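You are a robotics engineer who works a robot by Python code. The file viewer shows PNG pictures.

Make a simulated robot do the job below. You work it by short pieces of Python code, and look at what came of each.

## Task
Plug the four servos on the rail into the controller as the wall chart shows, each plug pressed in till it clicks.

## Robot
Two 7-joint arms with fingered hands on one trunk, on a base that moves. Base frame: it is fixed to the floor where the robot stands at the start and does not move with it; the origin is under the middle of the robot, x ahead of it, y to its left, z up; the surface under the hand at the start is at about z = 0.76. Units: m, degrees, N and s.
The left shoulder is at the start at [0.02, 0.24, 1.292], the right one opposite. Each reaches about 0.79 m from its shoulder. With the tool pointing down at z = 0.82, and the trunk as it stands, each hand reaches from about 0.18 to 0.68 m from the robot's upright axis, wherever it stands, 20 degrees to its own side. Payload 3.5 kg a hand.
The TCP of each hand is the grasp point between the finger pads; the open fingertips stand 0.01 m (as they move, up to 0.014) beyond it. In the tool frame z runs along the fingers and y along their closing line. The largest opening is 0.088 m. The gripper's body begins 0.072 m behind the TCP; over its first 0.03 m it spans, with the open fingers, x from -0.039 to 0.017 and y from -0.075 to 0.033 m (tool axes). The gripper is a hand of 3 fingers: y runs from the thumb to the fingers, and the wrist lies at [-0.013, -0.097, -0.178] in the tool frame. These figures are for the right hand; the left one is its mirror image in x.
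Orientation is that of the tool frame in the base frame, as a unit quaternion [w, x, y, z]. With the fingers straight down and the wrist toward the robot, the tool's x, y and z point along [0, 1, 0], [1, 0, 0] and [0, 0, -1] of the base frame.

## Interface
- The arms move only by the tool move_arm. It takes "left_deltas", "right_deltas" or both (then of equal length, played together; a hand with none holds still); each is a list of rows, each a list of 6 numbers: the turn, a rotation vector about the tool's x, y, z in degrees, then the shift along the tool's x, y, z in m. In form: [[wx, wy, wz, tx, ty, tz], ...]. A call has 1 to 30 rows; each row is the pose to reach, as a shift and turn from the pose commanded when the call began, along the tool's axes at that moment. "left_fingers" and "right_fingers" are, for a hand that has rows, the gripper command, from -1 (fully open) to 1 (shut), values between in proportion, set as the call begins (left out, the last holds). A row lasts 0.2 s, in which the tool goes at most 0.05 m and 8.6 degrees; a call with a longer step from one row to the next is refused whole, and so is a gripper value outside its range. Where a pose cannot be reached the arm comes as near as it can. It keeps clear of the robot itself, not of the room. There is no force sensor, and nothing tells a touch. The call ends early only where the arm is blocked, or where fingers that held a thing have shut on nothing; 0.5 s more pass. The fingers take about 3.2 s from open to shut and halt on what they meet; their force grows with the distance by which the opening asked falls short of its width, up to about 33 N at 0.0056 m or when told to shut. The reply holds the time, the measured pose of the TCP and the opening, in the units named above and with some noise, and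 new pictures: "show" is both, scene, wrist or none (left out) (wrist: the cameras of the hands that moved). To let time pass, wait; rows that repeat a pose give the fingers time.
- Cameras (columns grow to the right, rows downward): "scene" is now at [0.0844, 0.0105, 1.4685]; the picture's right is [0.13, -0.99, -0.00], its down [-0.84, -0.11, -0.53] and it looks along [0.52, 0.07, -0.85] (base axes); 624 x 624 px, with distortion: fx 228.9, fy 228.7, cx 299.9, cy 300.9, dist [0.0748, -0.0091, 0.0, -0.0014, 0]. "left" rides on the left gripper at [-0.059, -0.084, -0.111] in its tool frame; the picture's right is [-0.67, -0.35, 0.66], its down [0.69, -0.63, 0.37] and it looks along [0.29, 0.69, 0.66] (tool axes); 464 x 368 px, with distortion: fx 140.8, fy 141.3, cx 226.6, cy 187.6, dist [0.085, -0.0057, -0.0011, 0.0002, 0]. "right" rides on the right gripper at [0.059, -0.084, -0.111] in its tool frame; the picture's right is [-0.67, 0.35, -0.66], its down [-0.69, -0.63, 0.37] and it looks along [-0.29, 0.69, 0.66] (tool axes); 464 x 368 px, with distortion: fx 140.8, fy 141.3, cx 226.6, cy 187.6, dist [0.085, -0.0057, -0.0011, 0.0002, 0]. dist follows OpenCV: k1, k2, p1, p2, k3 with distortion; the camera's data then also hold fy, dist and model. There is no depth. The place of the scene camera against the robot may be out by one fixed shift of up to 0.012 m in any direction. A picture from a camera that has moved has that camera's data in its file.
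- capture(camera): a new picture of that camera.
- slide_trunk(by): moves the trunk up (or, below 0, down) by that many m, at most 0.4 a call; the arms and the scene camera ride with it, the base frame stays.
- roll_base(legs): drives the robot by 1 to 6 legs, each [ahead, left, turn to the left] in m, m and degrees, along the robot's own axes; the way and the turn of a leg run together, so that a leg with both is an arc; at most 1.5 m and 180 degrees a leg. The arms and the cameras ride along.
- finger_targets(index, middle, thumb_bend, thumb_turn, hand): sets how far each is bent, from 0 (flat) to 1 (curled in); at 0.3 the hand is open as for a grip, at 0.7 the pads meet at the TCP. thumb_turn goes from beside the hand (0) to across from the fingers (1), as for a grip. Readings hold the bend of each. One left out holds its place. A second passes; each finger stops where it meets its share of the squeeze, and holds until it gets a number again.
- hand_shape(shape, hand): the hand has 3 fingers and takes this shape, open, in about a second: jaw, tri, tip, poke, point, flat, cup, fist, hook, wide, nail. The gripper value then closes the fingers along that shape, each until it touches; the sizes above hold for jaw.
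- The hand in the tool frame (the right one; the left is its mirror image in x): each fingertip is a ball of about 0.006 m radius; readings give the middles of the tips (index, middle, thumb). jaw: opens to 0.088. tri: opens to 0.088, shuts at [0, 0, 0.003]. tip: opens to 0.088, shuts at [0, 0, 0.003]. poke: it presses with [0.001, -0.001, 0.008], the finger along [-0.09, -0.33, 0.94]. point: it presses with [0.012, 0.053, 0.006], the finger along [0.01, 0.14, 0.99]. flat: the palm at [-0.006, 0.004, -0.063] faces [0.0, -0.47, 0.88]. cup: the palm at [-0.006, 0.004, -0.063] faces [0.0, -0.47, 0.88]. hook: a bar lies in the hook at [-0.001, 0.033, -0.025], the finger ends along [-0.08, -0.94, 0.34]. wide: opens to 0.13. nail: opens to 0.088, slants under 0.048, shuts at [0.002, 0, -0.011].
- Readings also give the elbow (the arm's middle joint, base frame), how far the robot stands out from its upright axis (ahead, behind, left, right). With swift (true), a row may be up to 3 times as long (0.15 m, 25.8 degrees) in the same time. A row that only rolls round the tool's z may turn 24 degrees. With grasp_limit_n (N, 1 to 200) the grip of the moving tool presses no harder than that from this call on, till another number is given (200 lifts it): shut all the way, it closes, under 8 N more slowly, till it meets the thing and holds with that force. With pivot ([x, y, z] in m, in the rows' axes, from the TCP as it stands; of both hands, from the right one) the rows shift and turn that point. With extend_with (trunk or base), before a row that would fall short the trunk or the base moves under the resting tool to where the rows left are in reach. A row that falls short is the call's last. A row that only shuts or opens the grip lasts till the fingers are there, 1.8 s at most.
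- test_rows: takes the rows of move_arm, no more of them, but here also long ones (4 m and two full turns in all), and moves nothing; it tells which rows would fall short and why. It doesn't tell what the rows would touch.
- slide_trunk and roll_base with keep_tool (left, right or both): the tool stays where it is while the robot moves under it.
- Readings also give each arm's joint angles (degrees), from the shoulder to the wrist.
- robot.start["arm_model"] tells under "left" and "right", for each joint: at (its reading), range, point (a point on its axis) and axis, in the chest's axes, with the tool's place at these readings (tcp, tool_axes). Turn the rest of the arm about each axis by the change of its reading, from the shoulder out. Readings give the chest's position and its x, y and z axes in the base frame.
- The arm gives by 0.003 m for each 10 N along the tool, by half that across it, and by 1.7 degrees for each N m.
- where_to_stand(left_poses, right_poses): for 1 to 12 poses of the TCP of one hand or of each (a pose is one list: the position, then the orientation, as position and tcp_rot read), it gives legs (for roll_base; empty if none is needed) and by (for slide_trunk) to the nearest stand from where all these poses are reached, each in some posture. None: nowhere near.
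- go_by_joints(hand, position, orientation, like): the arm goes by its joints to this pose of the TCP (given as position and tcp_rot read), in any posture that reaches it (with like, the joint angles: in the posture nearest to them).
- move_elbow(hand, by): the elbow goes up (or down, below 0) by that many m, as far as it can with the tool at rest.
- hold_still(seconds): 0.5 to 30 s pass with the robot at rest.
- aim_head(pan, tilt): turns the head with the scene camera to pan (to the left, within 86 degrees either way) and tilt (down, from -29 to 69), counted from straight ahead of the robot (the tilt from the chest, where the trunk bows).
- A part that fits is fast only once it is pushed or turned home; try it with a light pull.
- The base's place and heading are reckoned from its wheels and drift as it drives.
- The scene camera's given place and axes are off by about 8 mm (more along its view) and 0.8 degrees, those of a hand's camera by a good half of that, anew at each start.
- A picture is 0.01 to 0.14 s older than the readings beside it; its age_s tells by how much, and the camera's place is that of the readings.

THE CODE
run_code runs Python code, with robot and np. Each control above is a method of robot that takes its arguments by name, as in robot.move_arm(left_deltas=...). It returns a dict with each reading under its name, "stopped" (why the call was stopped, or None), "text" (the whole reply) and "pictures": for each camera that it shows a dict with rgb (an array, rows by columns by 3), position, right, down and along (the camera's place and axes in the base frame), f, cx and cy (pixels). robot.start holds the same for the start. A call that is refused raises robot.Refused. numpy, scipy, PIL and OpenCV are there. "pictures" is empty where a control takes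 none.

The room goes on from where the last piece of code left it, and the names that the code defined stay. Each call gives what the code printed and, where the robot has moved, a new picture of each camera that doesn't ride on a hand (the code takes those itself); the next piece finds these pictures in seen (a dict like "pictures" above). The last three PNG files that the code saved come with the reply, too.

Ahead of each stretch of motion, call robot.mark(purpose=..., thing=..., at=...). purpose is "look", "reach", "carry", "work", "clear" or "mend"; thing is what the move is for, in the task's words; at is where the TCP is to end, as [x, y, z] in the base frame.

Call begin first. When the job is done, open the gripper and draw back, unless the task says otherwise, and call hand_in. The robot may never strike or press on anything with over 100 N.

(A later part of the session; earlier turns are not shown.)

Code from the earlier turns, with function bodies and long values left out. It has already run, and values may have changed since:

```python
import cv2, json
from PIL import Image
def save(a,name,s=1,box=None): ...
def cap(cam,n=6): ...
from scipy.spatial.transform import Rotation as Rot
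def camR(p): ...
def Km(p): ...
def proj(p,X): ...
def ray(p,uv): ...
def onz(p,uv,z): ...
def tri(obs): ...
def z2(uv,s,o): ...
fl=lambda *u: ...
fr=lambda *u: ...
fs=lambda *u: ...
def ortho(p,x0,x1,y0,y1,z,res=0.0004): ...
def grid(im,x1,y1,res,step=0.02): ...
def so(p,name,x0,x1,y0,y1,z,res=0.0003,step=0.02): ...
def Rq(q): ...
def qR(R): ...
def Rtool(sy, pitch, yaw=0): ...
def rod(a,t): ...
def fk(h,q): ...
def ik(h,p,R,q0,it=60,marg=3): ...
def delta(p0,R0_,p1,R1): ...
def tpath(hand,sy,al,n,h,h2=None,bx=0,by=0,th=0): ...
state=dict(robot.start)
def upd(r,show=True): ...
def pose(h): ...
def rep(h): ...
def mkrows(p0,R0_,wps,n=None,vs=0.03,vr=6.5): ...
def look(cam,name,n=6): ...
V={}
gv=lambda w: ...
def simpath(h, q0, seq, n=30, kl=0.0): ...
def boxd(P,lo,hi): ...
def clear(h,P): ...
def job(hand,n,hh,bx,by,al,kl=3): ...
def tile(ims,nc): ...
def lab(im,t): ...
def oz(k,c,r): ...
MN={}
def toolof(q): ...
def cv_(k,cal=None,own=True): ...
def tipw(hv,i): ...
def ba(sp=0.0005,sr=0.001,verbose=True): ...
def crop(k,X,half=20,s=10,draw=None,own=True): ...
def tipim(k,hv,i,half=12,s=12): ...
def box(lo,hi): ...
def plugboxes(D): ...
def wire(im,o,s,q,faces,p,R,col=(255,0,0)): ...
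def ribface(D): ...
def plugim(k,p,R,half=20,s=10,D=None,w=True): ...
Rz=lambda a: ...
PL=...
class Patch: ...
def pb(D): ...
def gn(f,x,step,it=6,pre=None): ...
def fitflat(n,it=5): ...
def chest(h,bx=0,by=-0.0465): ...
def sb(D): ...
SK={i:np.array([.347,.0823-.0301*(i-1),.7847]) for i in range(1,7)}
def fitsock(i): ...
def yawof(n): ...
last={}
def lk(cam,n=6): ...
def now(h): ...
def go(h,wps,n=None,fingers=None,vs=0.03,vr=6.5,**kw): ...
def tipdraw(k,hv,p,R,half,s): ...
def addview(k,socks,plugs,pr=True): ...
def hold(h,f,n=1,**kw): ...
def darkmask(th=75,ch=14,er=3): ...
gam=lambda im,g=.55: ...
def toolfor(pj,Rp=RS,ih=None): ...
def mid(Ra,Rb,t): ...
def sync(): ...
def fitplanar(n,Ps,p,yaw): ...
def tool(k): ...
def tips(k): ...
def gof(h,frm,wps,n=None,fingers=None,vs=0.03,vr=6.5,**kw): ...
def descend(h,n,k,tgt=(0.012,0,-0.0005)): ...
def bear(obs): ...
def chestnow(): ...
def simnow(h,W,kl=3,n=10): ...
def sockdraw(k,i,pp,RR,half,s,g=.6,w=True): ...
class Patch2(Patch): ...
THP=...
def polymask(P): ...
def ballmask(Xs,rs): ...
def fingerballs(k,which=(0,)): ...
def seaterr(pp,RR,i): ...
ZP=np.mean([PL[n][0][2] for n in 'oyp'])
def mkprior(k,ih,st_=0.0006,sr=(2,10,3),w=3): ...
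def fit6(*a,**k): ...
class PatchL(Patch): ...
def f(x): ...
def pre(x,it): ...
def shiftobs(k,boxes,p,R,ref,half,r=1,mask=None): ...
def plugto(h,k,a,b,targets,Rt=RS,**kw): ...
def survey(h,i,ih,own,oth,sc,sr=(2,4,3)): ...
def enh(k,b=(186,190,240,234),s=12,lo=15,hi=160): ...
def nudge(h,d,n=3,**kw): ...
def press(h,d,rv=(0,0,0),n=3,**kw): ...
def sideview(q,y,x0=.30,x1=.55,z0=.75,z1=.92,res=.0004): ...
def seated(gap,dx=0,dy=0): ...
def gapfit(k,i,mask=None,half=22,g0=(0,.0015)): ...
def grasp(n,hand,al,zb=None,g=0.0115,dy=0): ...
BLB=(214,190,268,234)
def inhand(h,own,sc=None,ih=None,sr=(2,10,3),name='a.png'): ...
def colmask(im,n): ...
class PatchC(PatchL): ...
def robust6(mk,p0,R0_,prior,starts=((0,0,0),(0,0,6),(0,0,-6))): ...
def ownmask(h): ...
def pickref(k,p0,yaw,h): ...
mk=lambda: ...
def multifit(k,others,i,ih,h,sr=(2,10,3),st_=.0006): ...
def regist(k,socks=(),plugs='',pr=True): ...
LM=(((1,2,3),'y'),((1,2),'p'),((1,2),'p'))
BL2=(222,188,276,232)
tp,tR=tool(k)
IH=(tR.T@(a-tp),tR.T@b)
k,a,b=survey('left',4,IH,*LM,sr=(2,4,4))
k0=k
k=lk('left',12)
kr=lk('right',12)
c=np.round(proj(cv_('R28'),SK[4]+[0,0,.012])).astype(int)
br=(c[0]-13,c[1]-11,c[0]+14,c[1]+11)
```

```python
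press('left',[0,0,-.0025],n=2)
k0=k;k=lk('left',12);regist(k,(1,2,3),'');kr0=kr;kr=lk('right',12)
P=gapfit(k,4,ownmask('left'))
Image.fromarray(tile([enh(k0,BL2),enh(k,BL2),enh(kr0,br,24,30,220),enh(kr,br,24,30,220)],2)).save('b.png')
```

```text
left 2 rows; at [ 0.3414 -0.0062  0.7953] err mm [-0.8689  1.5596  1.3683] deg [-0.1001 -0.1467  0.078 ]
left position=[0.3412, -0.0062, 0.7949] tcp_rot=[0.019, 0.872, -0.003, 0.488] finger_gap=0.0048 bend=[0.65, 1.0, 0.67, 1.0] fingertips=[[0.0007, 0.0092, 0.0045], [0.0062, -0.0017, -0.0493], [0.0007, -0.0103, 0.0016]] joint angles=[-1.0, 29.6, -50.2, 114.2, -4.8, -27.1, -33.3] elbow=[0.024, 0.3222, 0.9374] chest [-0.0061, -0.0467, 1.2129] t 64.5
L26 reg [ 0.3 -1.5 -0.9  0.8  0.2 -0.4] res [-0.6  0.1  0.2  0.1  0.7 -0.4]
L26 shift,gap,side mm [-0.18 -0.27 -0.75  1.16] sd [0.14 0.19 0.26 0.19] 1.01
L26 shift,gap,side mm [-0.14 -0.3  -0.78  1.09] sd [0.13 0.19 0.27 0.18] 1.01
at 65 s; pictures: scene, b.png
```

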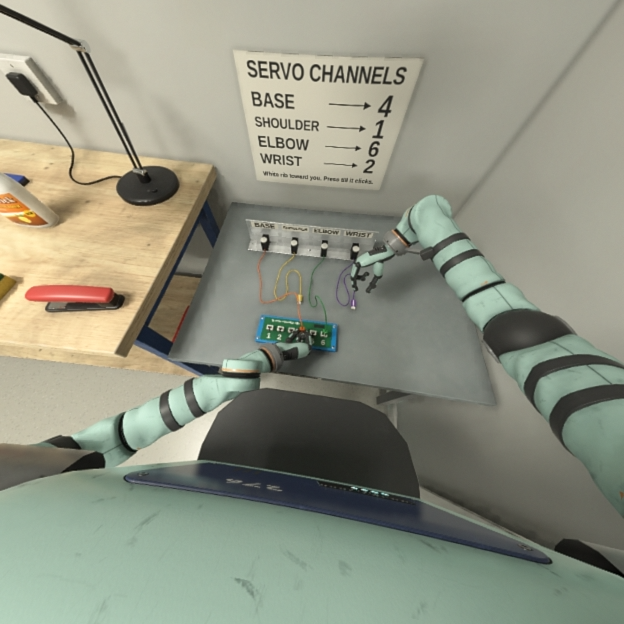

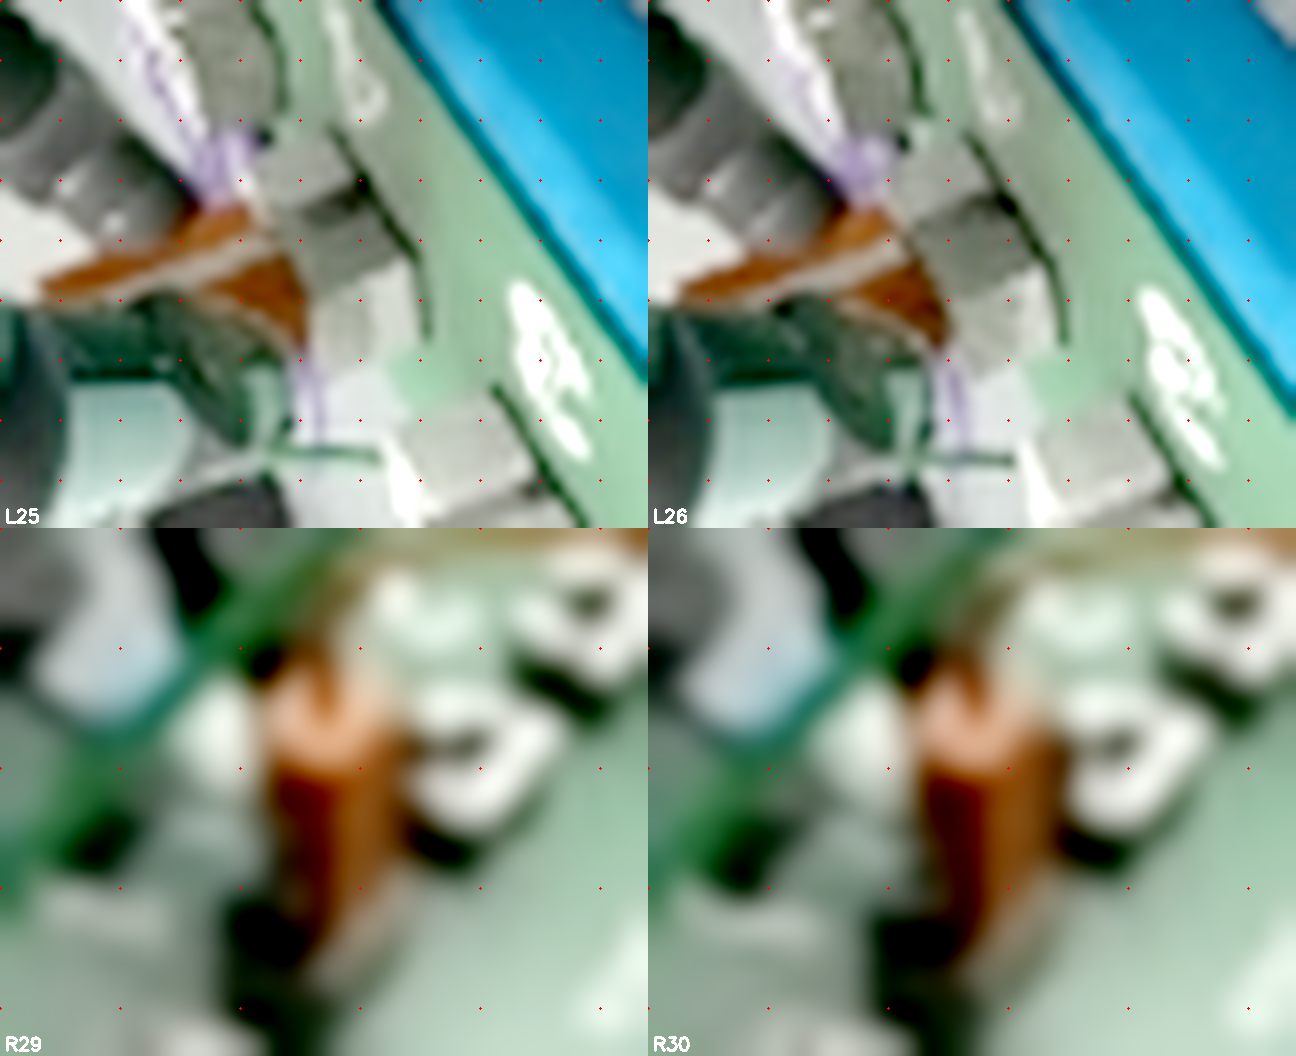

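```python
press('left',[0,-.0005,.015],n=4)
k0=k;k=lk('left',12);regist(k,(1,2,3),'');kr0=kr;kr=lk('right',12)
P=gapfit(k,4,ownmask('left'));print(tool('L22')[0],tool(k0)[0],tool(k)[0])
Image.fromarray(tile([enh(k0,BL2),enh(k,BL2),enh(kr0,br,24,30,220),enh(kr,br,24,30,220)],2)).save('b.png')
```

```text
left 4 rows; at [ 0.3433 -0.0072  0.8022] err mm [ 1.8735 -0.5249 -8.0151] deg [ 0.5247  0.3337 -0.128 ]
left position=[0.3434, -0.0062, 0.8014] tcp_rot=[0.017, 0.874, -0.004, 0.486] finger_gap=0.0048 bend=[0.66, 1.0, 0.67, 0.98] fingertips=[[-0.001, 0.008, 0.0039], [0.0062, -0.0017, -0.0493], [-0.0053, -0.0109, 0.0029]] joint angles=[-0.4, 30.3, -50.5, 116.3, -3.1, -29.9, -32.8] elbow=[0.0294, 0.3258, 0.9371] chest [-0.0035, -0.0464, 1.2106] t 65.8
L27 reg [-0.2  0.1 -0.6  0.3  0.2  0. ] res [-0.2  0.3  0.2 -0.5  0.1  0.2]
L27 shift,gap,side mm [ 0.63  0.45  0.65 -1.52] sd [0.15 0.16 0.24 0.22] 1.39
L27 shift,gap,side mm [ 0.63  0.47  0.63 -1.27] sd [0.14 0.17 0.27 0.21] 1.38
[ 0.3422 -0.0083  0.8076] [ 0.3417 -0.0077  0.7943] [ 0.343  -0.0071  0.8016]
at 66 s; pictures: scene, b.png
```

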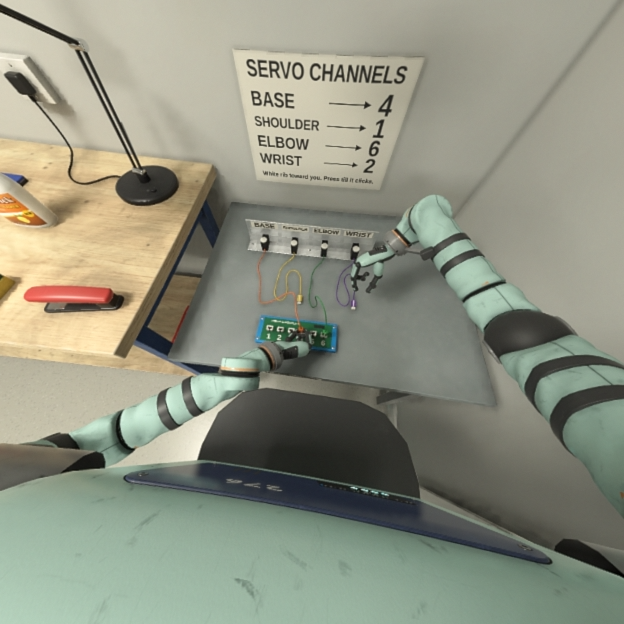

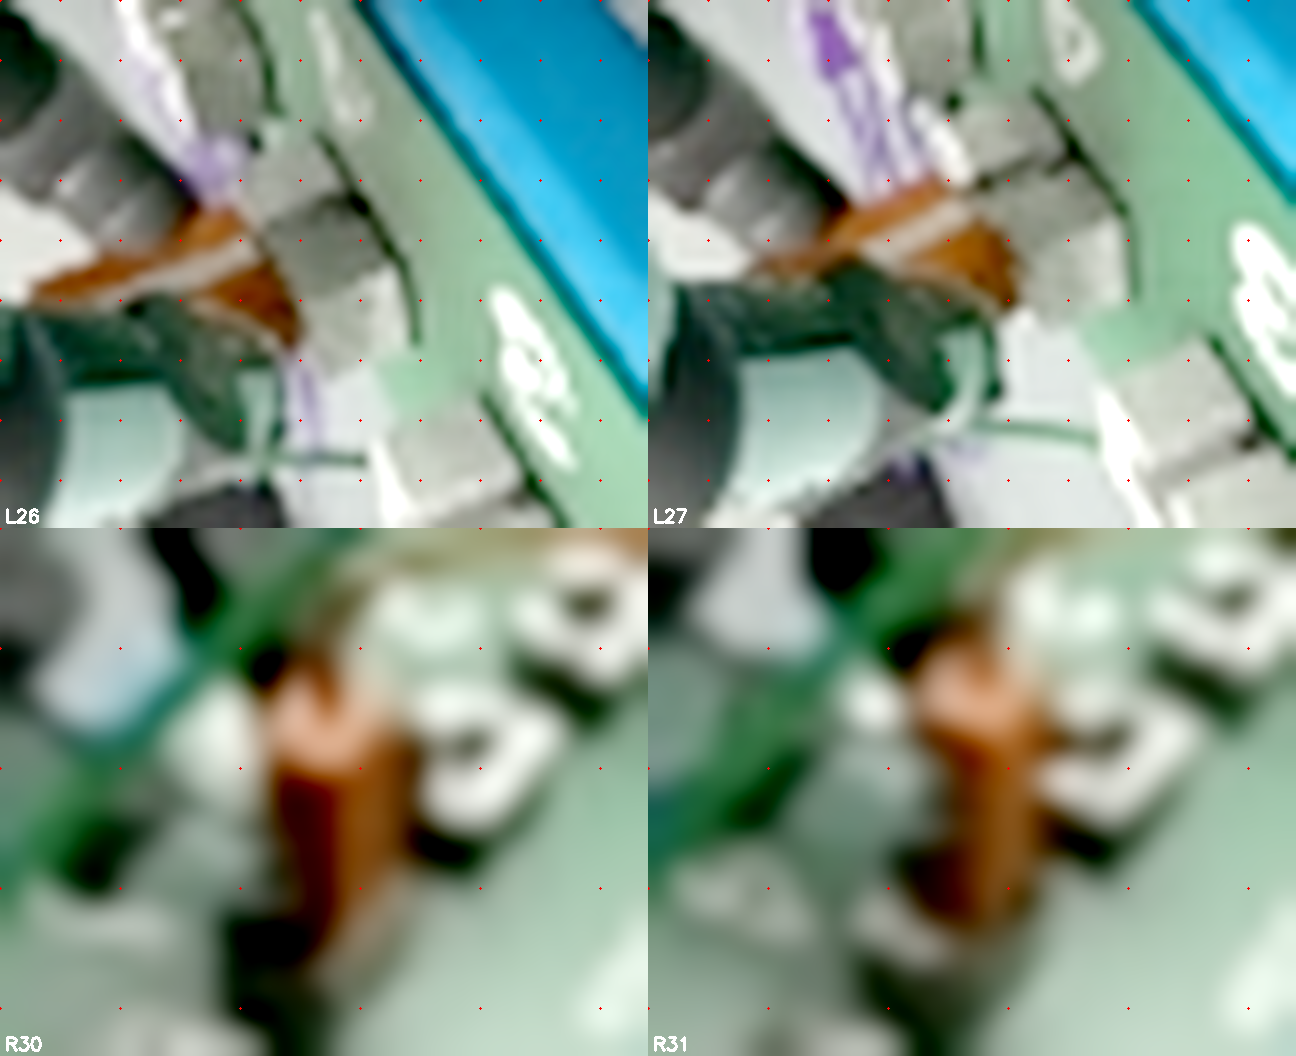

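```python
p,R=now('left')
robot.mark(purpose='clear',thing='plug of the base servo',at=[float(v) for v in p-R[:,2]*.035])
press('left',[0,0,-.007],n=2)
upd(robot.move_arm(left_deltas=[[0]*6]*2,left_fingers=gv(.022)));rep('left')
if state['left_finger_gap']>.015:
    p,R=now('left');go('left',[(p-R[:,2]*.035+[0,0,.003],R)],n=3)
k=lk('left',12);kr=lk('right',12);s_=lk('scene',12)
regist(k,(1,2,3),'');regist(kr,(1,2,5),'p');regist(s_,(1,2),'p')
gapfit(k,4,polymask(THP['left']+[2,6]));gapfit(k,6,None,14)
save(gam(V[k]['rgb'],.7),'l.png',4,(170,130,420,368));save(V[kr]['rgb'],'r.png',7,(150,110,300,230));so(cv_(s_),'a.png',.28,.66,-.22,.24,.763,.0004)
```

```text
left 2 rows; at [ 0.3416 -0.0067  0.7999] err mm [-1.6508  0.4682  4.6762] deg [-0.2808 -0.2087 -0.0477]
left position=[0.3423, -0.0067, 0.7989] tcp_rot=[0.018, 0.873, -0.003, 0.487] finger_gap=0.0045 bend=[0.66, 1.0, 0.67, 1.0] fingertips=[[-0.0014, 0.0092, 0.004], [0.0062, -0.0017, -0.0493], [-0.0024, -0.0106, 0.0022]] joint angles=[-0.8, 29.8, -50.4, 115.3, -4.0, -28.6, -33.0] elbow=[0.0287, 0.3225, 0.9362] chest [-0.0043, -0.0464, 1.2122] t 66.7
left position=[0.3423, -0.0075, 0.7965] tcp_rot=[0.016, 0.874, -0.003, 0.485] finger_gap=0.0201 bend=[0.59, 0.93, 0.61, 1.0] fingertips=[[0.0004, 0.0169, 0.0047], [0.0067, -0.0033, -0.0399], [0.0008, -0.0177, 0.0027]] joint angles=[-0.6, 29.8, -50.4, 114.9, -4.0, -28.4, -33.0] elbow=[0.0236, 0.327, 0.9356] chest [-0.0038, -0.0464, 1.2121] t 68.9
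left 3 rows; at [ 0.3119 -0.0065  0.8181] err mm [-0.69   -1.2553 -1.6419] deg [0.0153 0.0008 0.0461]
left position=[0.3124, -0.0054, 0.8165] tcp_rot=[0.016, 0.874, -0.003, 0.485] finger_gap=0.0201 bend=[0.59, 0.93, 0.61, 1.0] fingertips=[[0.0004, 0.0169, 0.0047], [0.0067, -0.0033, -0.0399], [0.0008, -0.0177, 0.0027]] joint angles=[-5.2, 31.1, -51.0, 122.2, -4.9, -32.5, -33.1] elbow=[0.0027, 0.3295, 0.9424] chest [-0.0039, -0.0464, 1.2121] t 70.0
L28 reg [ 1.1 -0.1 -0.6  0.6  0.1 -0.2] res [-0.8 -0.1  0.5  0.8  0.5 -0.6]
R32 reg [-0.5  0.   0.2  0.   0.1  0.7] res [ 0.9  0.  -0.5  0.1 -1.1  0.1  0.4 -0.2]
S25 reg [-0.1 -0.1  0.1 -0.   0.1 -0.7] res [-0.6  0.1  0.3 -0.5  0.3  0.5]
L28 shift,gap,side mm [ 0.19 -0.3   0.85  0.54] sd [0.09 0.06 0.13 0.11] 1.03
L28 shift,gap,side mm [ 0.18 -0.3   0.86  0.55] sd [0.09 0.06 0.13 0.11] 1.02
L28 shift,gap,side mm [ 0.44 -0.35  0.55  0.65] sd [0.14 0.1  0.16 0.16] 0.97
L28 shift,gap,side mm [ 0.44 -0.39  0.61  0.61] sd [0.14 0.1  0.16 0.16] 0.98
at 70 s; pictures: scene, l.png, r.png, a.png
```

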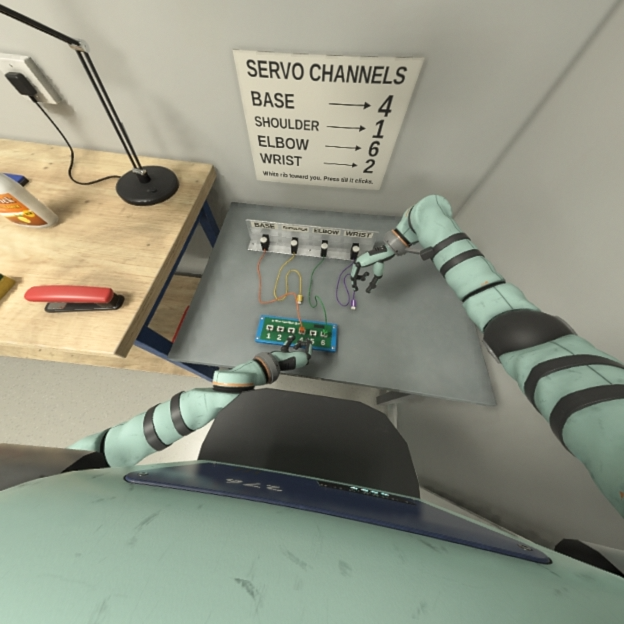

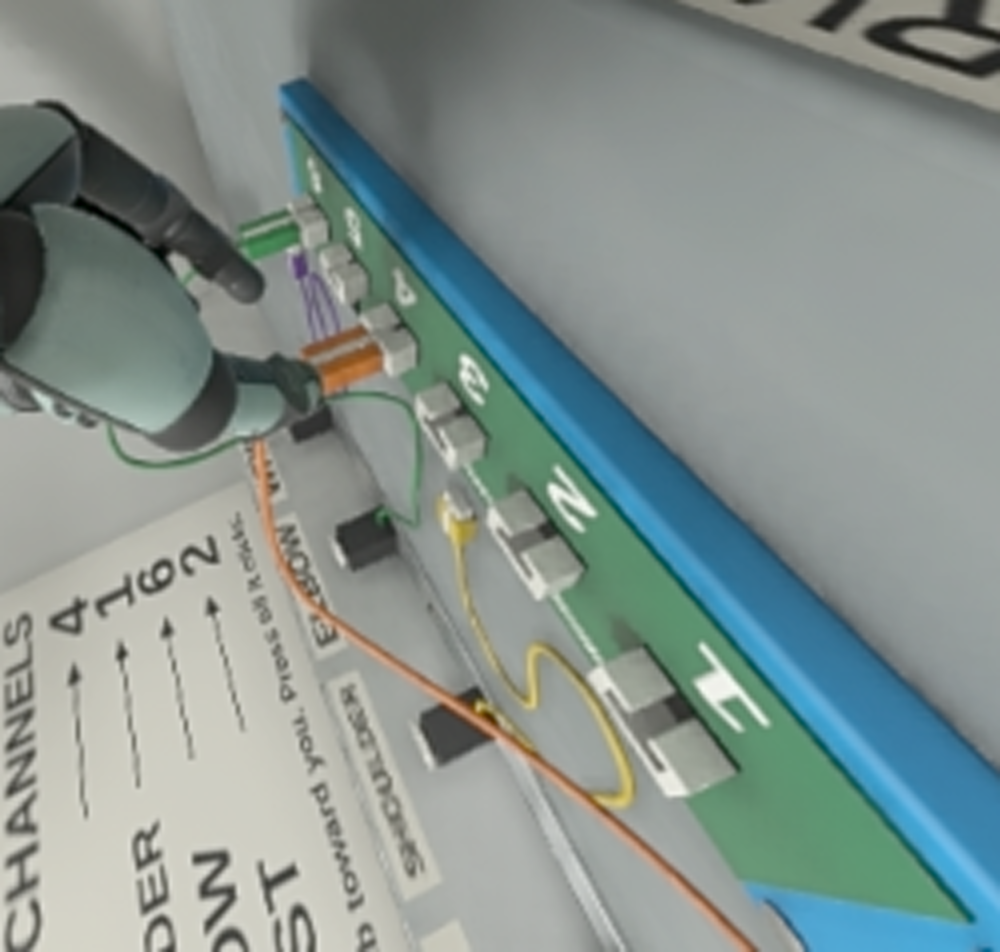

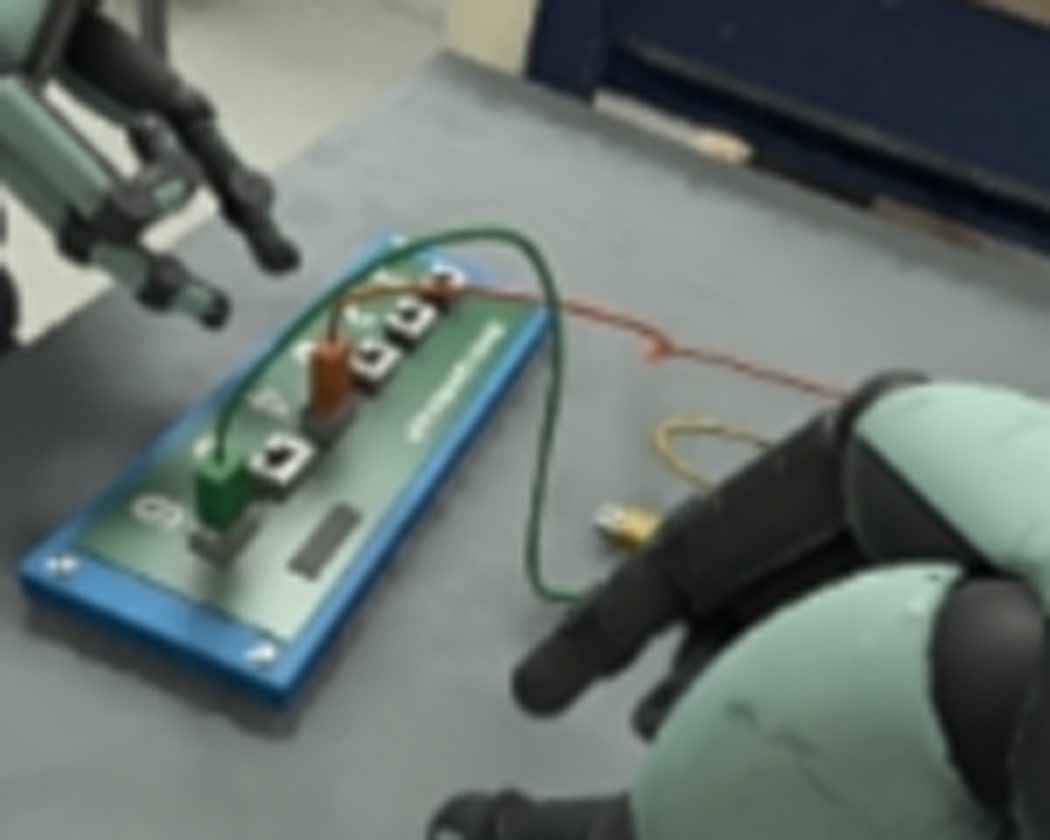

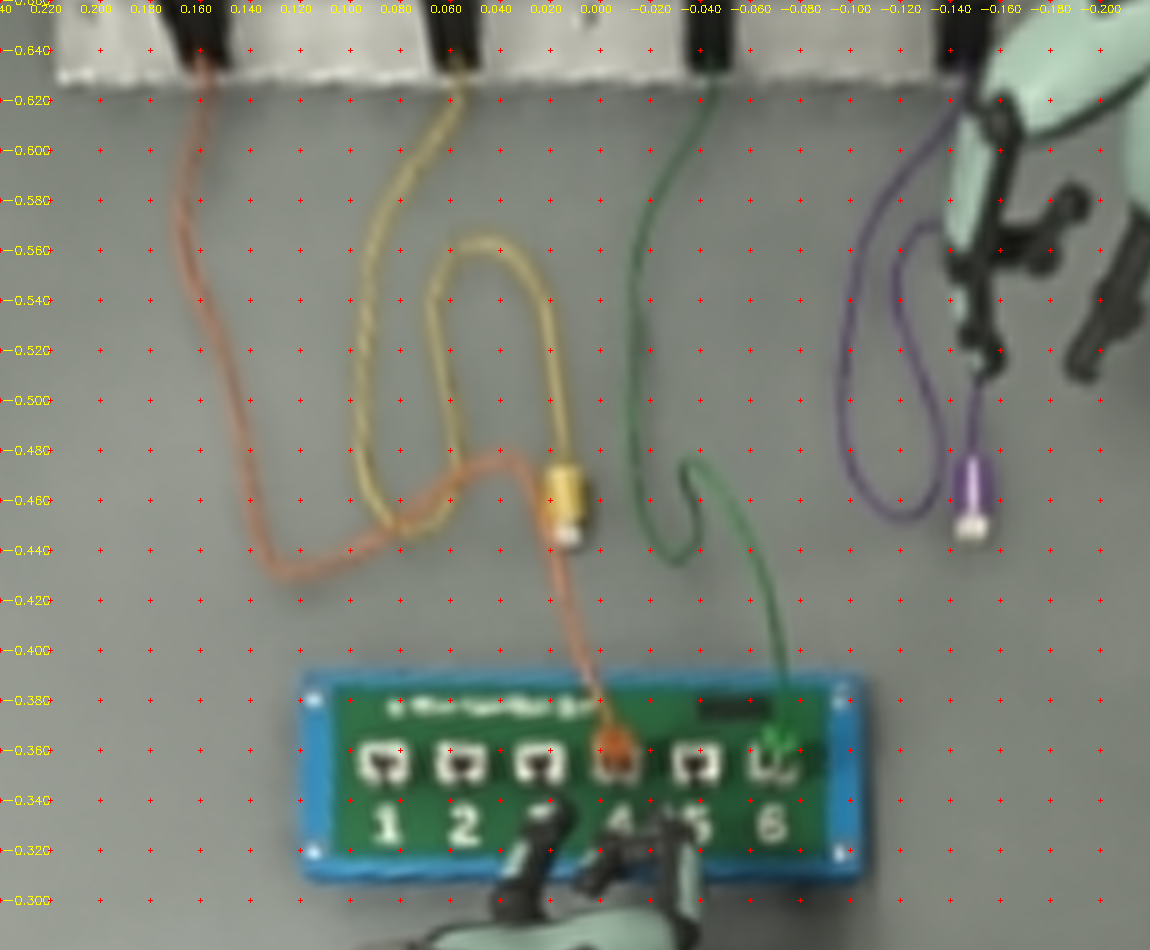

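```python
def trace(sk,pix,other,poly,x1=.66,y1=.24,res=.0004):
    q=cv_(sk);qo=cv_(other);poly=np.array(poly,float);dense=np.vstack([np.linspace(a,b,30) for a,b in zip(poly[:-1],poly[1:])]);out=[]
    for c,r in pix:
        X0=np.array([x1-r*res,y1-c*res,.763]);zs=np.arange(.76,.92,.001);X=X0+(q['position']-X0)*((zs-.763)/(q['position'][2]-.763))[:,None]
        d=np.linalg.norm(proj(qo,X)[:,None]-dense[None],axis=-1).min(1);out.append(np.r_[X[d.argmin()],d.min()])
    return np.array(out)
OC=trace(s_,[(598,700),(575,640),(557,560),(538,495),(515,458),(475,468),(440,497),(390,535),(330,562)],k,[z2(u,4,(170,130)) for u in((315,372),(270,400),(258,440),(265,510),(290,580),(330,625),(420,680),(520,750),(610,815),(750,945))]);print(OC)
GC=trace(s_,[(783,680),(775,610),(755,545),(725,490),(693,460),(683,475),(697,520),(685,555)],kr,[z2(u,7,(150,110)) for u in((220,455),(228,410),(290,335),(370,265),(450,235),(510,235),(545,280),(557,370),(543,470),(532,560),(545,595),(580,598))]);print(GC)
CUR='y';fitplanar('y',[PatchL(k,PL['y'][0],14),PatchL(s_,PL['y'][0],12),PatchL('L20',PL['y'][0],20,mask=ownmask('left'))][:2],PL['y'][0],yawof('y'))
```

```text
[[ 0.354  -0.003   0.826   0.2336]
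 [ 0.3724  0.0047  0.833   0.1637]
 [ 0.3987  0.0107  0.837   0.4085]
 [ 0.4216  0.0174  0.837   0.4083]
 [ 0.4363  0.0259  0.834   0.2396]
 [ 0.4395  0.0417  0.822   0.0529]
 [ 0.4361  0.0565  0.809   0.0978]
 [ 0.4309  0.0783  0.792   0.2598]
 [ 0.4297  0.1054  0.774   0.4847]]
[[ 0.3565 -0.0688  0.837   0.2455]
 [ 0.3698 -0.0647  0.861   0.1759]
 [ 0.3829 -0.0573  0.878   0.4013]
 [ 0.3975 -0.0474  0.884   0.0778]
 [ 0.4128 -0.0371  0.874   0.1191]
 [ 0.4074 -0.0338  0.875   0.0823]
 [ 0.4435 -0.0387  0.779   0.0416]
 [ 0.3832 -0.0345  0.871   0.3282]]
y [0.4493 0.0139 3.0712] [0.0002 0.0001 0.5205] 1.0308425284669787
at 70 s; pictures: none, as the robot has not moved
```

```python
PL['y']=(np.array([.4488,.0141,ZP]),Rz(2.5))
p,R=now('left')
for al in (26,24,22):
    py_,Ry=grasp('y','left',al,g=.012);Ri=Rtool(-1,90-al)
    W=[(np.array([.335,.03,.875]),mid(R,Ry,.35)),(np.array([.44,.032,.878]),mid(R,Ry,.92)),(np.array([.467,.018,.845]),Ry),(py_+[0,0,.014],Ry)]
    t=robot.test_rows(left_deltas=[delta(p,R,*w) for w in W+[(py_,Ry),(np.array([.465,.03,.86]),Ry),(SK[1]+[-.004,0,.04],Ri),(SK[1]+[-.004,0,.0],Ri)]])['text'].split('\n')[0]
    o=simnow('left',W+[(py_,Ry)],1);cl=min(clear('left',x[2])[0] for x in o);print(al,t,cl,o[-1][0].round())
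    if t.startswith('every') and o[-1][0][3]>25 and cl>.085:
        robot.mark(purpose='reach',thing='plug of the shoulder servo (yellow)',at=[float(v) for v in py_])
        go('left',W,vs=.022,vr=7,fingers=gv(.021))
        k=lk('left');kr=lk('right');s_=lk('scene');regist(k,(1,2,3),'');regist(s_,(1,2),'p')
        Image.fromarray(gam(tile([tipdraw(k,k,*PL['y'],30,10),tipdraw(s_,k,*PL['y'],20,15)],2),.7)).save('a.png');save(V[k]['rgb'],'l.png',2)
        print('tips in plug frame',[PL['y'][1].T@(t-PL['y'][0]) for t in tips(k)]);break
```

```text
26 every row is in reach 0.110955617960506 [ 56.  13. -47.  30. 124. -94. -42.]
left 17 rows; at [0.4649 0.0145 0.7839] err mm [ 2.7749 -0.201   2.0443] deg [ 0.1355 -0.1947  0.0826]
left position=[0.4639, 0.0146, 0.7832] tcp_rot=[0.004, 0.974, 0.022, -0.224] finger_gap=0.0196 bend=[0.59, 0.93, 0.61, 1.0] fingertips=[[0.0004, 0.0169, 0.0047], [0.0067, -0.0033, -0.0399], [0.0008, -0.0177, 0.0027]] joint angles=[55.7, 17.3, -49.8, 39.2, 125.8, -92.8, -36.4] elbow=[0.2977, 0.2188, 1.0438] chest [-0.0025, -0.0471, 1.211] t 74.0
L29 reg [ 0.2 -0.6 -0.6  0.1 -0.2  0.3] res [ 0.1 -0.2 -0.4 -0.1  0.3  0.4]
S26 reg [-0.  -0.2  0.2 -0.3 -0.1  0.1] res [-0.5  0.5  0.3 -0.3  0.2 -0.2]
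tips in plug frame [array([ 0.0147, -0.0178,  0.0137]), array([0.0158, 0.0168, 0.0154])]
at 74 s; pictures: scene, a.png, l.png
```

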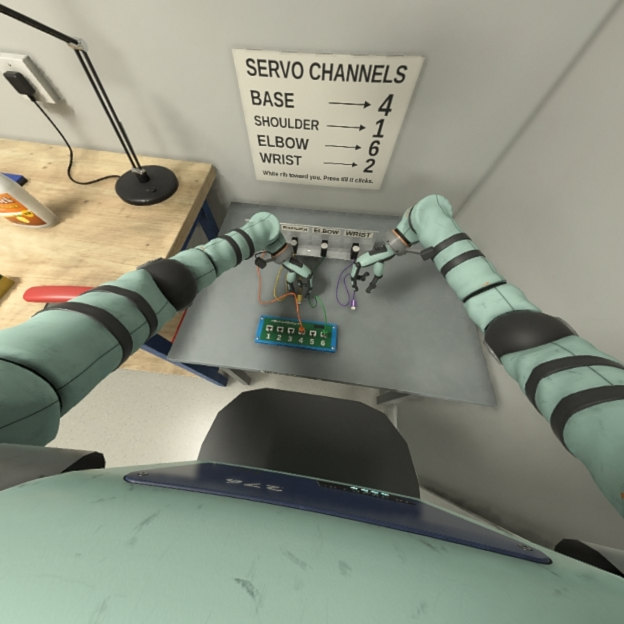

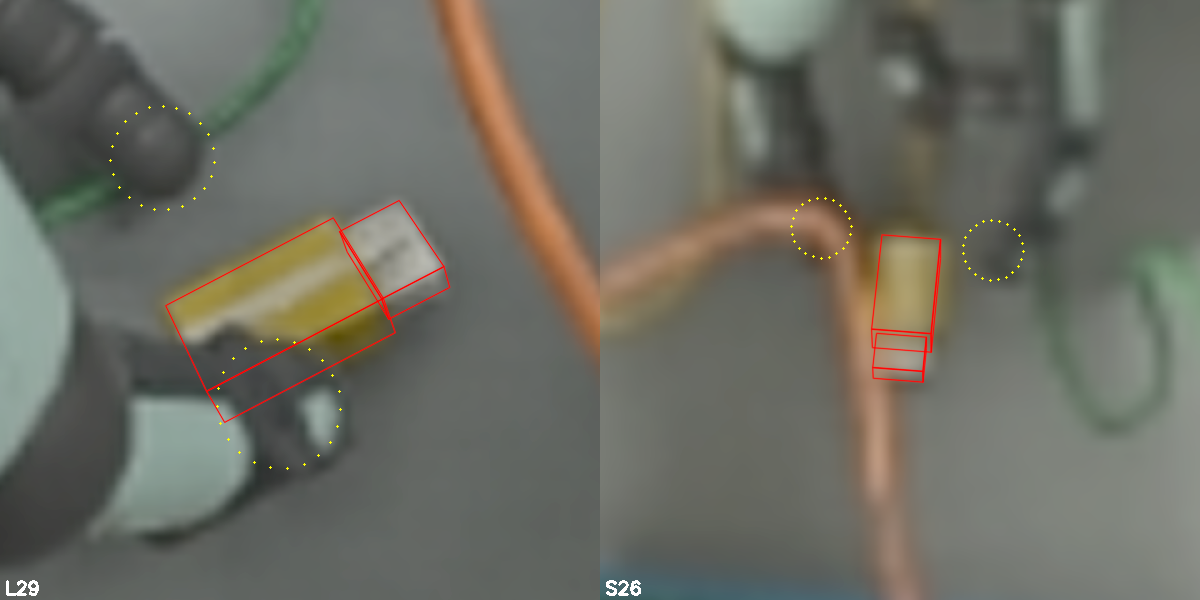

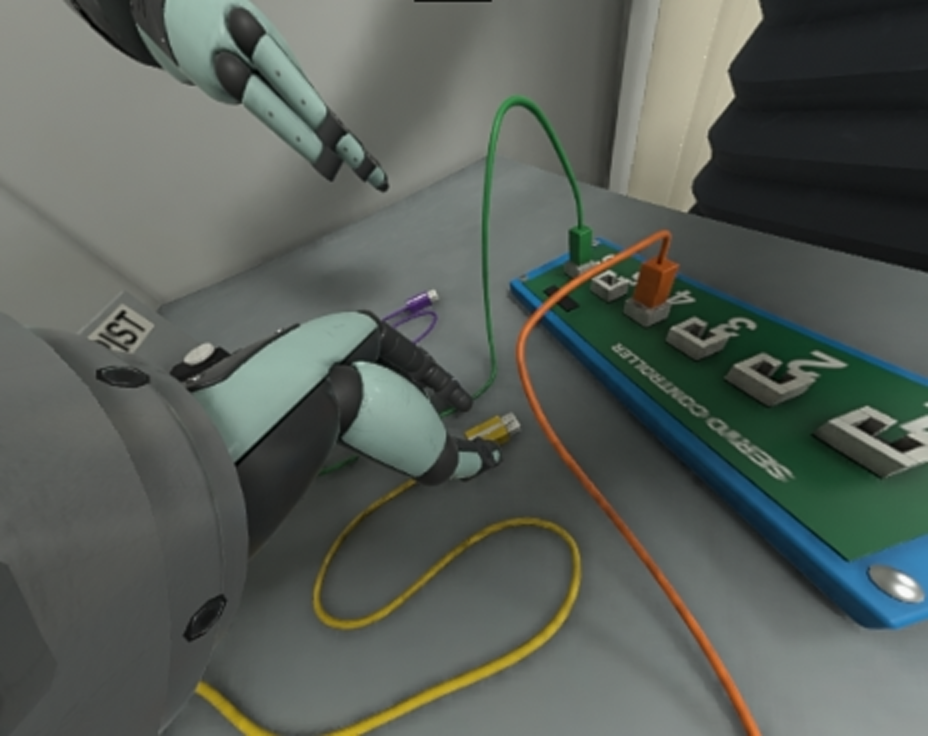

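```python
pc=descend('left','y',k,(0.012,0.0007,-0.0003))
k1=lk('left');regist(k1,(2,3),'y');T=[PL['y'][1].T@(t-PL['y'][0]) for t in tips(k1)];print('vision err',(tool(k1)[0]-pc)*1000,'tips',T)
if T[0][2]<.003 and T[1][2]<.004:
    hold('left',1.0,grasp_limit_n=15)
    k=lk('left');regist(k,(2,3),'')
    IH0=pickref(k,PL['y'][0]+PL['y'][1]@[0,np.mean([PL['y'][1].T@(t-PL['y'][0]) for t in tips(k)],0)[1],0],yawof('y'),'left')
    tp,tR=tool(k)
    Image.fromarray(tile([enh(k1,BLB),enh(k,BLB),cv2.resize(gam(plugim(k,tp+tR@IH0[0],tR@IH0[1],27,12),.7)[60:588],(648,528))],2)).save('a.png')
```

```text
left 4 rows; at [0.4618 0.0144 0.7713] err mm [-0.0397 -0.5417  2.8371] deg [ 0.0134 -0.1079 -0.0389]
left position=[0.4621, 0.0155, 0.7701] tcp_rot=[0.004, 0.974, 0.022, -0.223] finger_gap=0.0207 bend=[0.6, 0.93, 0.6, 1.0] fingertips=[[-0.0001, 0.0157, 0.0047], [0.0067, -0.0033, -0.0399], [-0.0018, -0.0182, 0.003]] joint angles=[55.8, 15.3, -49.4, 34.7, 125.2, -92.5, -39.6] elbow=[0.2962, 0.2042, 1.0426] chest [-0.004, -0.048, 1.2111] t 75.3
L30 reg [0.9 0.2 0.3 0.1 0.  0.3] res [-0.1 -0.2  0.2  0.  -0.2  0.3]
vision err [ 0.8939 -0.3432  3.1298] tips [array([ 0.0118, -0.0158,  0.0022]), array([0.011 , 0.0181, 0.0045])]
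at 75 s; pictures: scene
```

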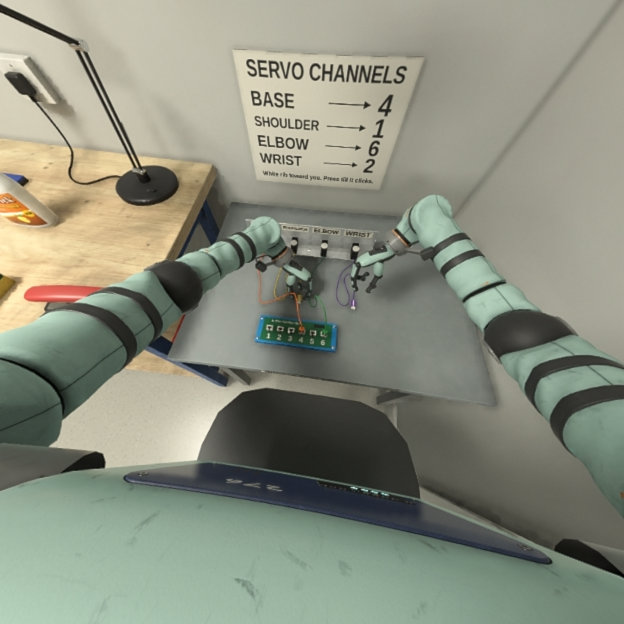

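```python
p,R=now('left')
upd(robot.move_arm(left_deltas=[delta(p,R,p-[0,0,.0007],R)]*2,left_fingers=1.0,grasp_limit_n=15));rep('left')
k=lk('left');regist(k,(2,3),'')
IH0=pickref(k,PL['y'][0]+PL['y'][1]@[0,np.mean([PL['y'][1].T@(t-PL['y'][0]) for t in tips(k)],0)[1],0],yawof('y'),'left')
tp,tR=tool(k)
Image.fromarray(tile([enh(k1,BLB),enh(k,BLB),cv2.resize(gam(plugim(k,tp+tR@IH0[0],tR@IH0[1],27,12),.7)[60:588],(648,528)),enh('L18',BLB)],2)).save('a.png')
```

```text
left position=[0.4627, 0.0137, 0.7702] tcp_rot=[0.008, 0.975, 0.021, -0.222] finger_gap=0.0056 bend=[0.65, 0.96, 0.66, 1.0] fingertips=[[-0.0004, 0.0091, 0.004], [0.0064, -0.0034, -0.0433], [-0.0013, -0.0098, 0.0017]] joint angles=[55.9, 15.1, -49.1, 34.2, 125.4, -92.5, -40.2] elbow=[0.2981, 0.2083, 1.0428] chest [-0.0038, -0.048, 1.2108] t 76.8
L31 reg [ 0.7 -0.6 -0.6  0.  -0.3  0.3] res [-0.  -0.2 -0.1  0.2]
pick [0.4494 0.0124 0.7651] [0.0069 0.0084 4.1631] [array([ 0.0114, -0.0093,  0.0027]), array([0.0121, 0.0096, 0.0051])]
at 77 s; pictures: scene, a.png
```

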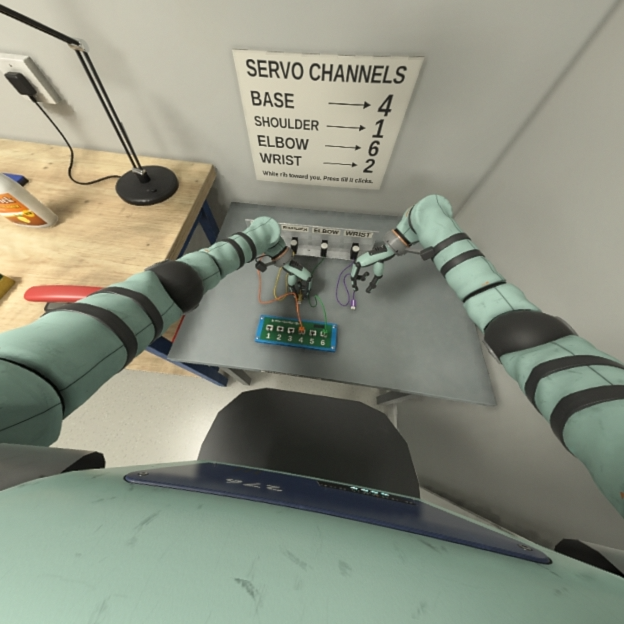

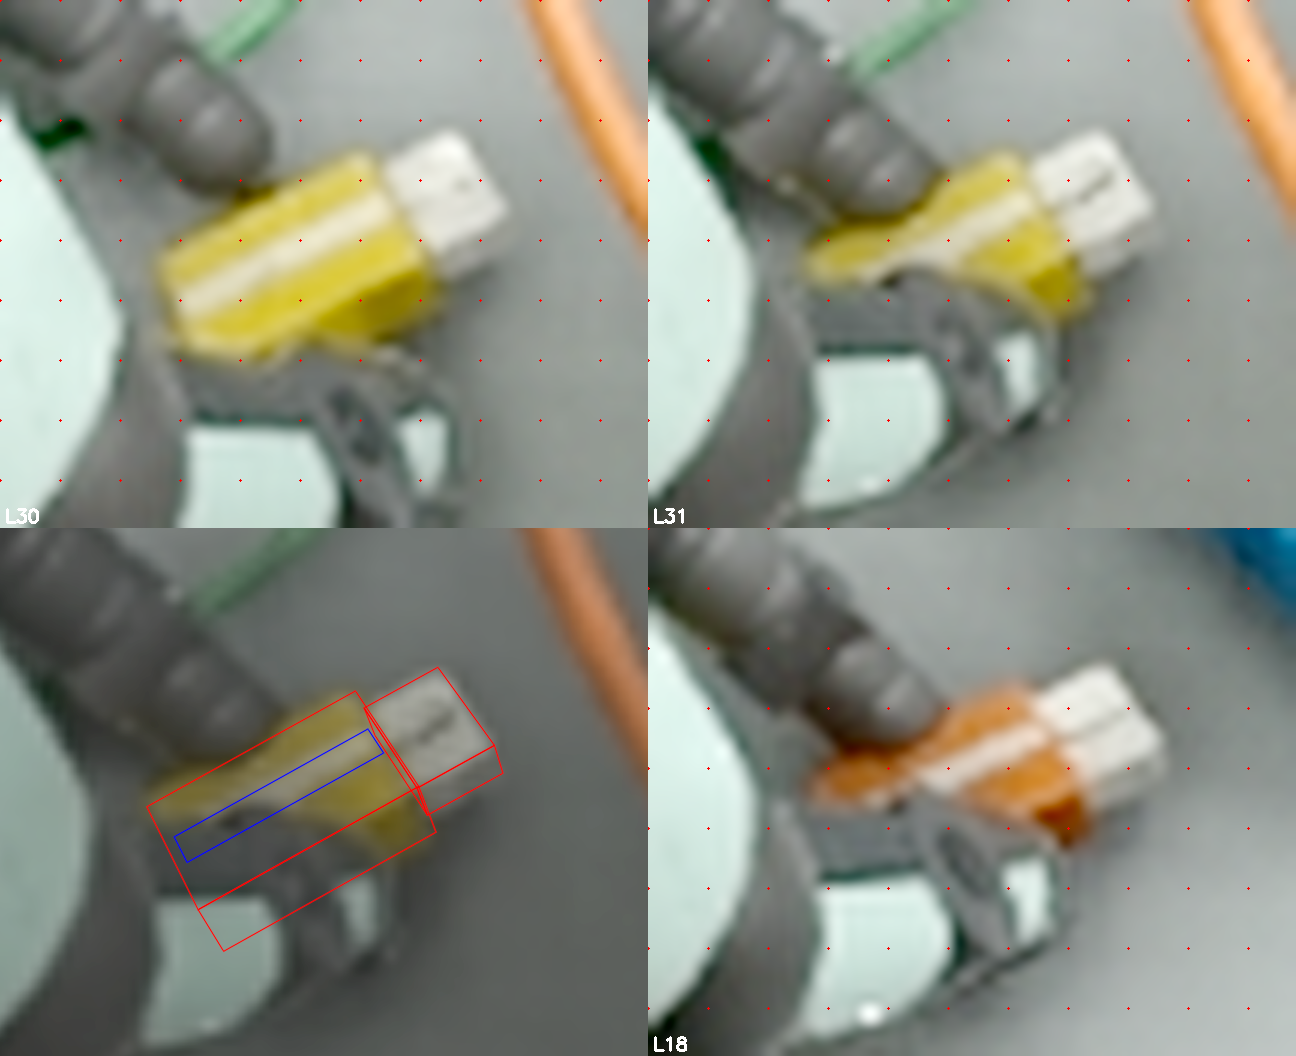

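```python
IH=IH0;pi,Ri=toolfor(SK[1]);ph,Rh=toolfor(SK[1]+[0,0,.015]);kp=k
robot.mark(purpose='carry',thing='plug of the shoulder servo to channel 1',at=[float(v) for v in pi])
gof('left',(tp,tR),[(tp+[.002,0,.02],tR),(tp+[.007,.001,.05],tR)],n=6)
k=lk('left');regist(k,(1,2,3),'')
Image.fromarray(tile([enh(kp,BLB),enh(k,BLB)],2)).save('a.png')
p,R=tool(k);p0,R0_=p+R@IH0[0],R@IH0[1];c=p0+R0_@[.007,0,0]
pp,RR,Ps=robust6(lambda:[PatchC(k,c,22,mask=ownmask('left'))],p0,R0_,mkprior(k,IH0));print(pp,Rot.from_matrix(RR).as_euler('xyz',degrees=True),[RR.T@(t-pp) for t in tips(k)])
IH=(R.T@(pp-p),R.T@RR);pi,Ri=toolfor(SK[1]);ph,Rh=toolfor(SK[1]+[0,0,.015])
W=[(np.array([.463,.025,.865]),mid(R,Rh,.15)),(np.array([.42,.05,.872]),mid(R,Rh,.45)),(np.array([.365,.075,.845]),mid(R,Rh,.88)),(ph,Rh)]
print(robot.test_rows(left_deltas=[delta(p,R,*w) for w in W+[(pi-[0,0,.012],Ri)]])['text'],pi+Ri@MN['left'][0])
for kl in(0,3):
    o=simnow('left',W,kl);print([x[2][3].round(3).tolist() for x in o[9::10]],np.round([clear('left',x[2])[0] for x in o[::2]],3),o[-1][0].round())
```

```text
left 6 rows; at [0.4653 0.0171 0.816 ] err mm [-4.8374  2.9499 -5.1686] deg [ 0.4786  0.1506 -0.0421]
left position=[0.4665, 0.0184, 0.8161] tcp_rot=[0.003, 0.974, 0.021, -0.224] finger_gap=0.0051 bend=[0.64, 1.0, 0.66, 1.0] fingertips=[[-0.0002, 0.0099, 0.0037], [0.0068, -0.0017, -0.0491], [0.0004, -0.0107, 0.0021]] joint angles=[55.7, 21.7, -49.1, 48.6, 126.7, -95.0, -29.0] elbow=[0.2968, 0.2403, 1.0507] chest [-0.0034, -0.0457, 1.2119] t 78.4
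L32 reg [ 2.3  0.4  0.7  0.1 -0.2  0.2] res [ 0.4  0.3 -0.4 -0.3 -0.3 -0.1]
[0.4544 0.0169 0.8099] [-0.8064 -3.1143  2.702 ] [array([ 0.0117, -0.0099,  0.0028]), array([0.013 , 0.0107, 0.0043])]
every row is in reach
left fingertips at the last pose, as now bent (base frame): [[0.344, 0.073, 0.783], [0.301, 0.084, 0.815], [0.342, 0.094, 0.784]] [0.2144 0.1644 0.8002]
[[0.284, 0.299, 1.055], [0.211, 0.371, 1.031], [0.047, 0.387, 0.977], [-0.014, 0.37, 0.968]] [0.188 0.176 0.166 0.158 0.152 0.14  0.127 0.117 0.111 0.11  0.114 0.118 0.111 0.11  0.117 0.124 0.128 0.131 0.134 0.139] [-10.  39. -39. 121.   7. -20. -48.]
[[0.282, 0.297, 1.051], [0.207, 0.368, 1.024], [0.044, 0.385, 0.975], [-0.015, 0.369, 0.968]] [0.188 0.176 0.165 0.157 0.15  0.139 0.124 0.115 0.109 0.109 0.114 0.113 0.109 0.109 0.118 0.125 0.129 0.132 0.135 0.14 ] [-10.  39. -39. 121.   8. -20. -49.]
at 78 s; pictures: scene, a.png
```

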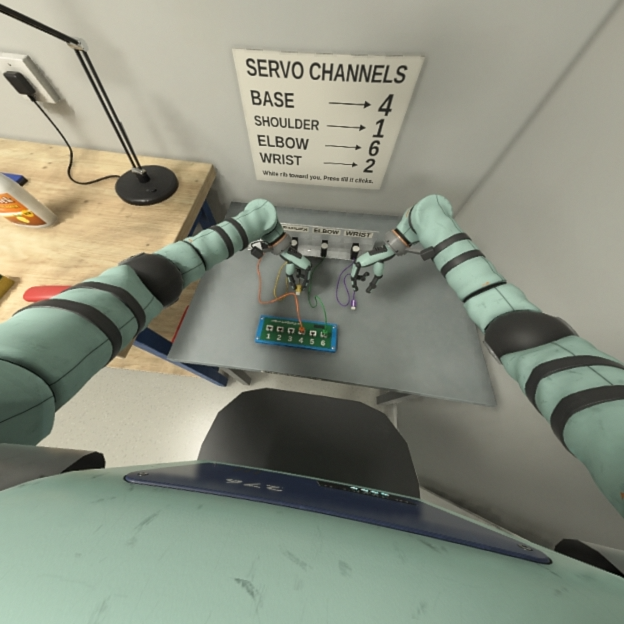

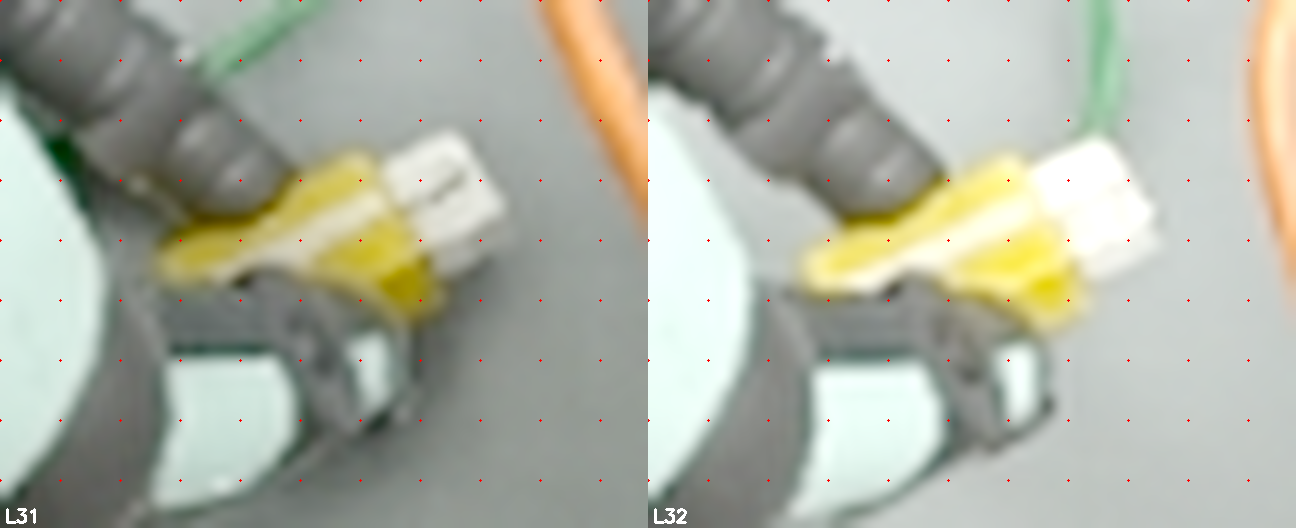

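```python
gof('left',(p,R),W,vs=.016,vr=6)
LM=(((1,2,3),''),((2,3,5),'p'),((3,5),'p'))
kp=k;k,a,b=survey('left',1,IH,*LM,sr=(2,8,3))
BL2=(222,188,276,232);Image.fromarray(tile([enh(kp,BL2),enh(k,BL2)],2)).save('b.png');save(V[last['right']]['rgb'],'r.png',7,(150,110,300,230))
```

```text
left 18 rows; at [0.3402 0.0817 0.8133] err mm [-1.2644 -0.8676  0.2094] deg [-0.38    0.0673 -0.1258]
left position=[0.34, 0.083, 0.8125] tcp_rot=[-0.003, 0.862, 0.008, 0.507] finger_gap=0.0057 bend=[0.64, 1.0, 0.66, 1.0] fingertips=[[-0.0002, 0.0099, 0.0037], [0.0068, -0.0017, -0.0491], [-0.0018, -0.0097, 0.0022]] joint angles=[-9.5, 40.0, -39.6, 121.2, 4.5, -19.9, -44.5] elbow=[-0.0138, 0.3715, 0.9718] chest [-0.0044, -0.0463, 1.2107] t 82.5
L33 reg [-0.3  1.3 -0.6  0.3  0.2 -0. ] res [ 0.3  1.1 -0.7 -1.1  0.4 -0.1]
S27 reg [-0.  -0.1  0.2 -0.3 -0.1 -0.2] res [-0.3  0.3 -0.1 -0.4  0.5 -0. ]
R34 reg [-0.3 -0.   0.3  0.2  0.1  1.7] res [-0.2 -0.3 -0.8 -0.   0.1  0.3  0.5 -0. ]
unchanged grip: nose tip mm [-1.62  0.3   6.56] junction [-1.61  0.35 14.56] rot [-0.4  0.1 -0.1]
1 nose tip mm [-2.15 -3.2   6.31] junction [-1.95 -2.12 14.24] rot [-7.6  2.1 10.2]
2 nose tip mm [-3.   -2.7   6.11] junction [-2.38 -1.89 14.04] rot [-5.5  4.9 10. ]
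3 nose tip mm [-2.24 -3.33  6.23] junction [-1.83 -2.31 14.15] rot [-7.3  3.2  4.2]
at 83 s; pictures: scene, a.png, b.png, r.png
```

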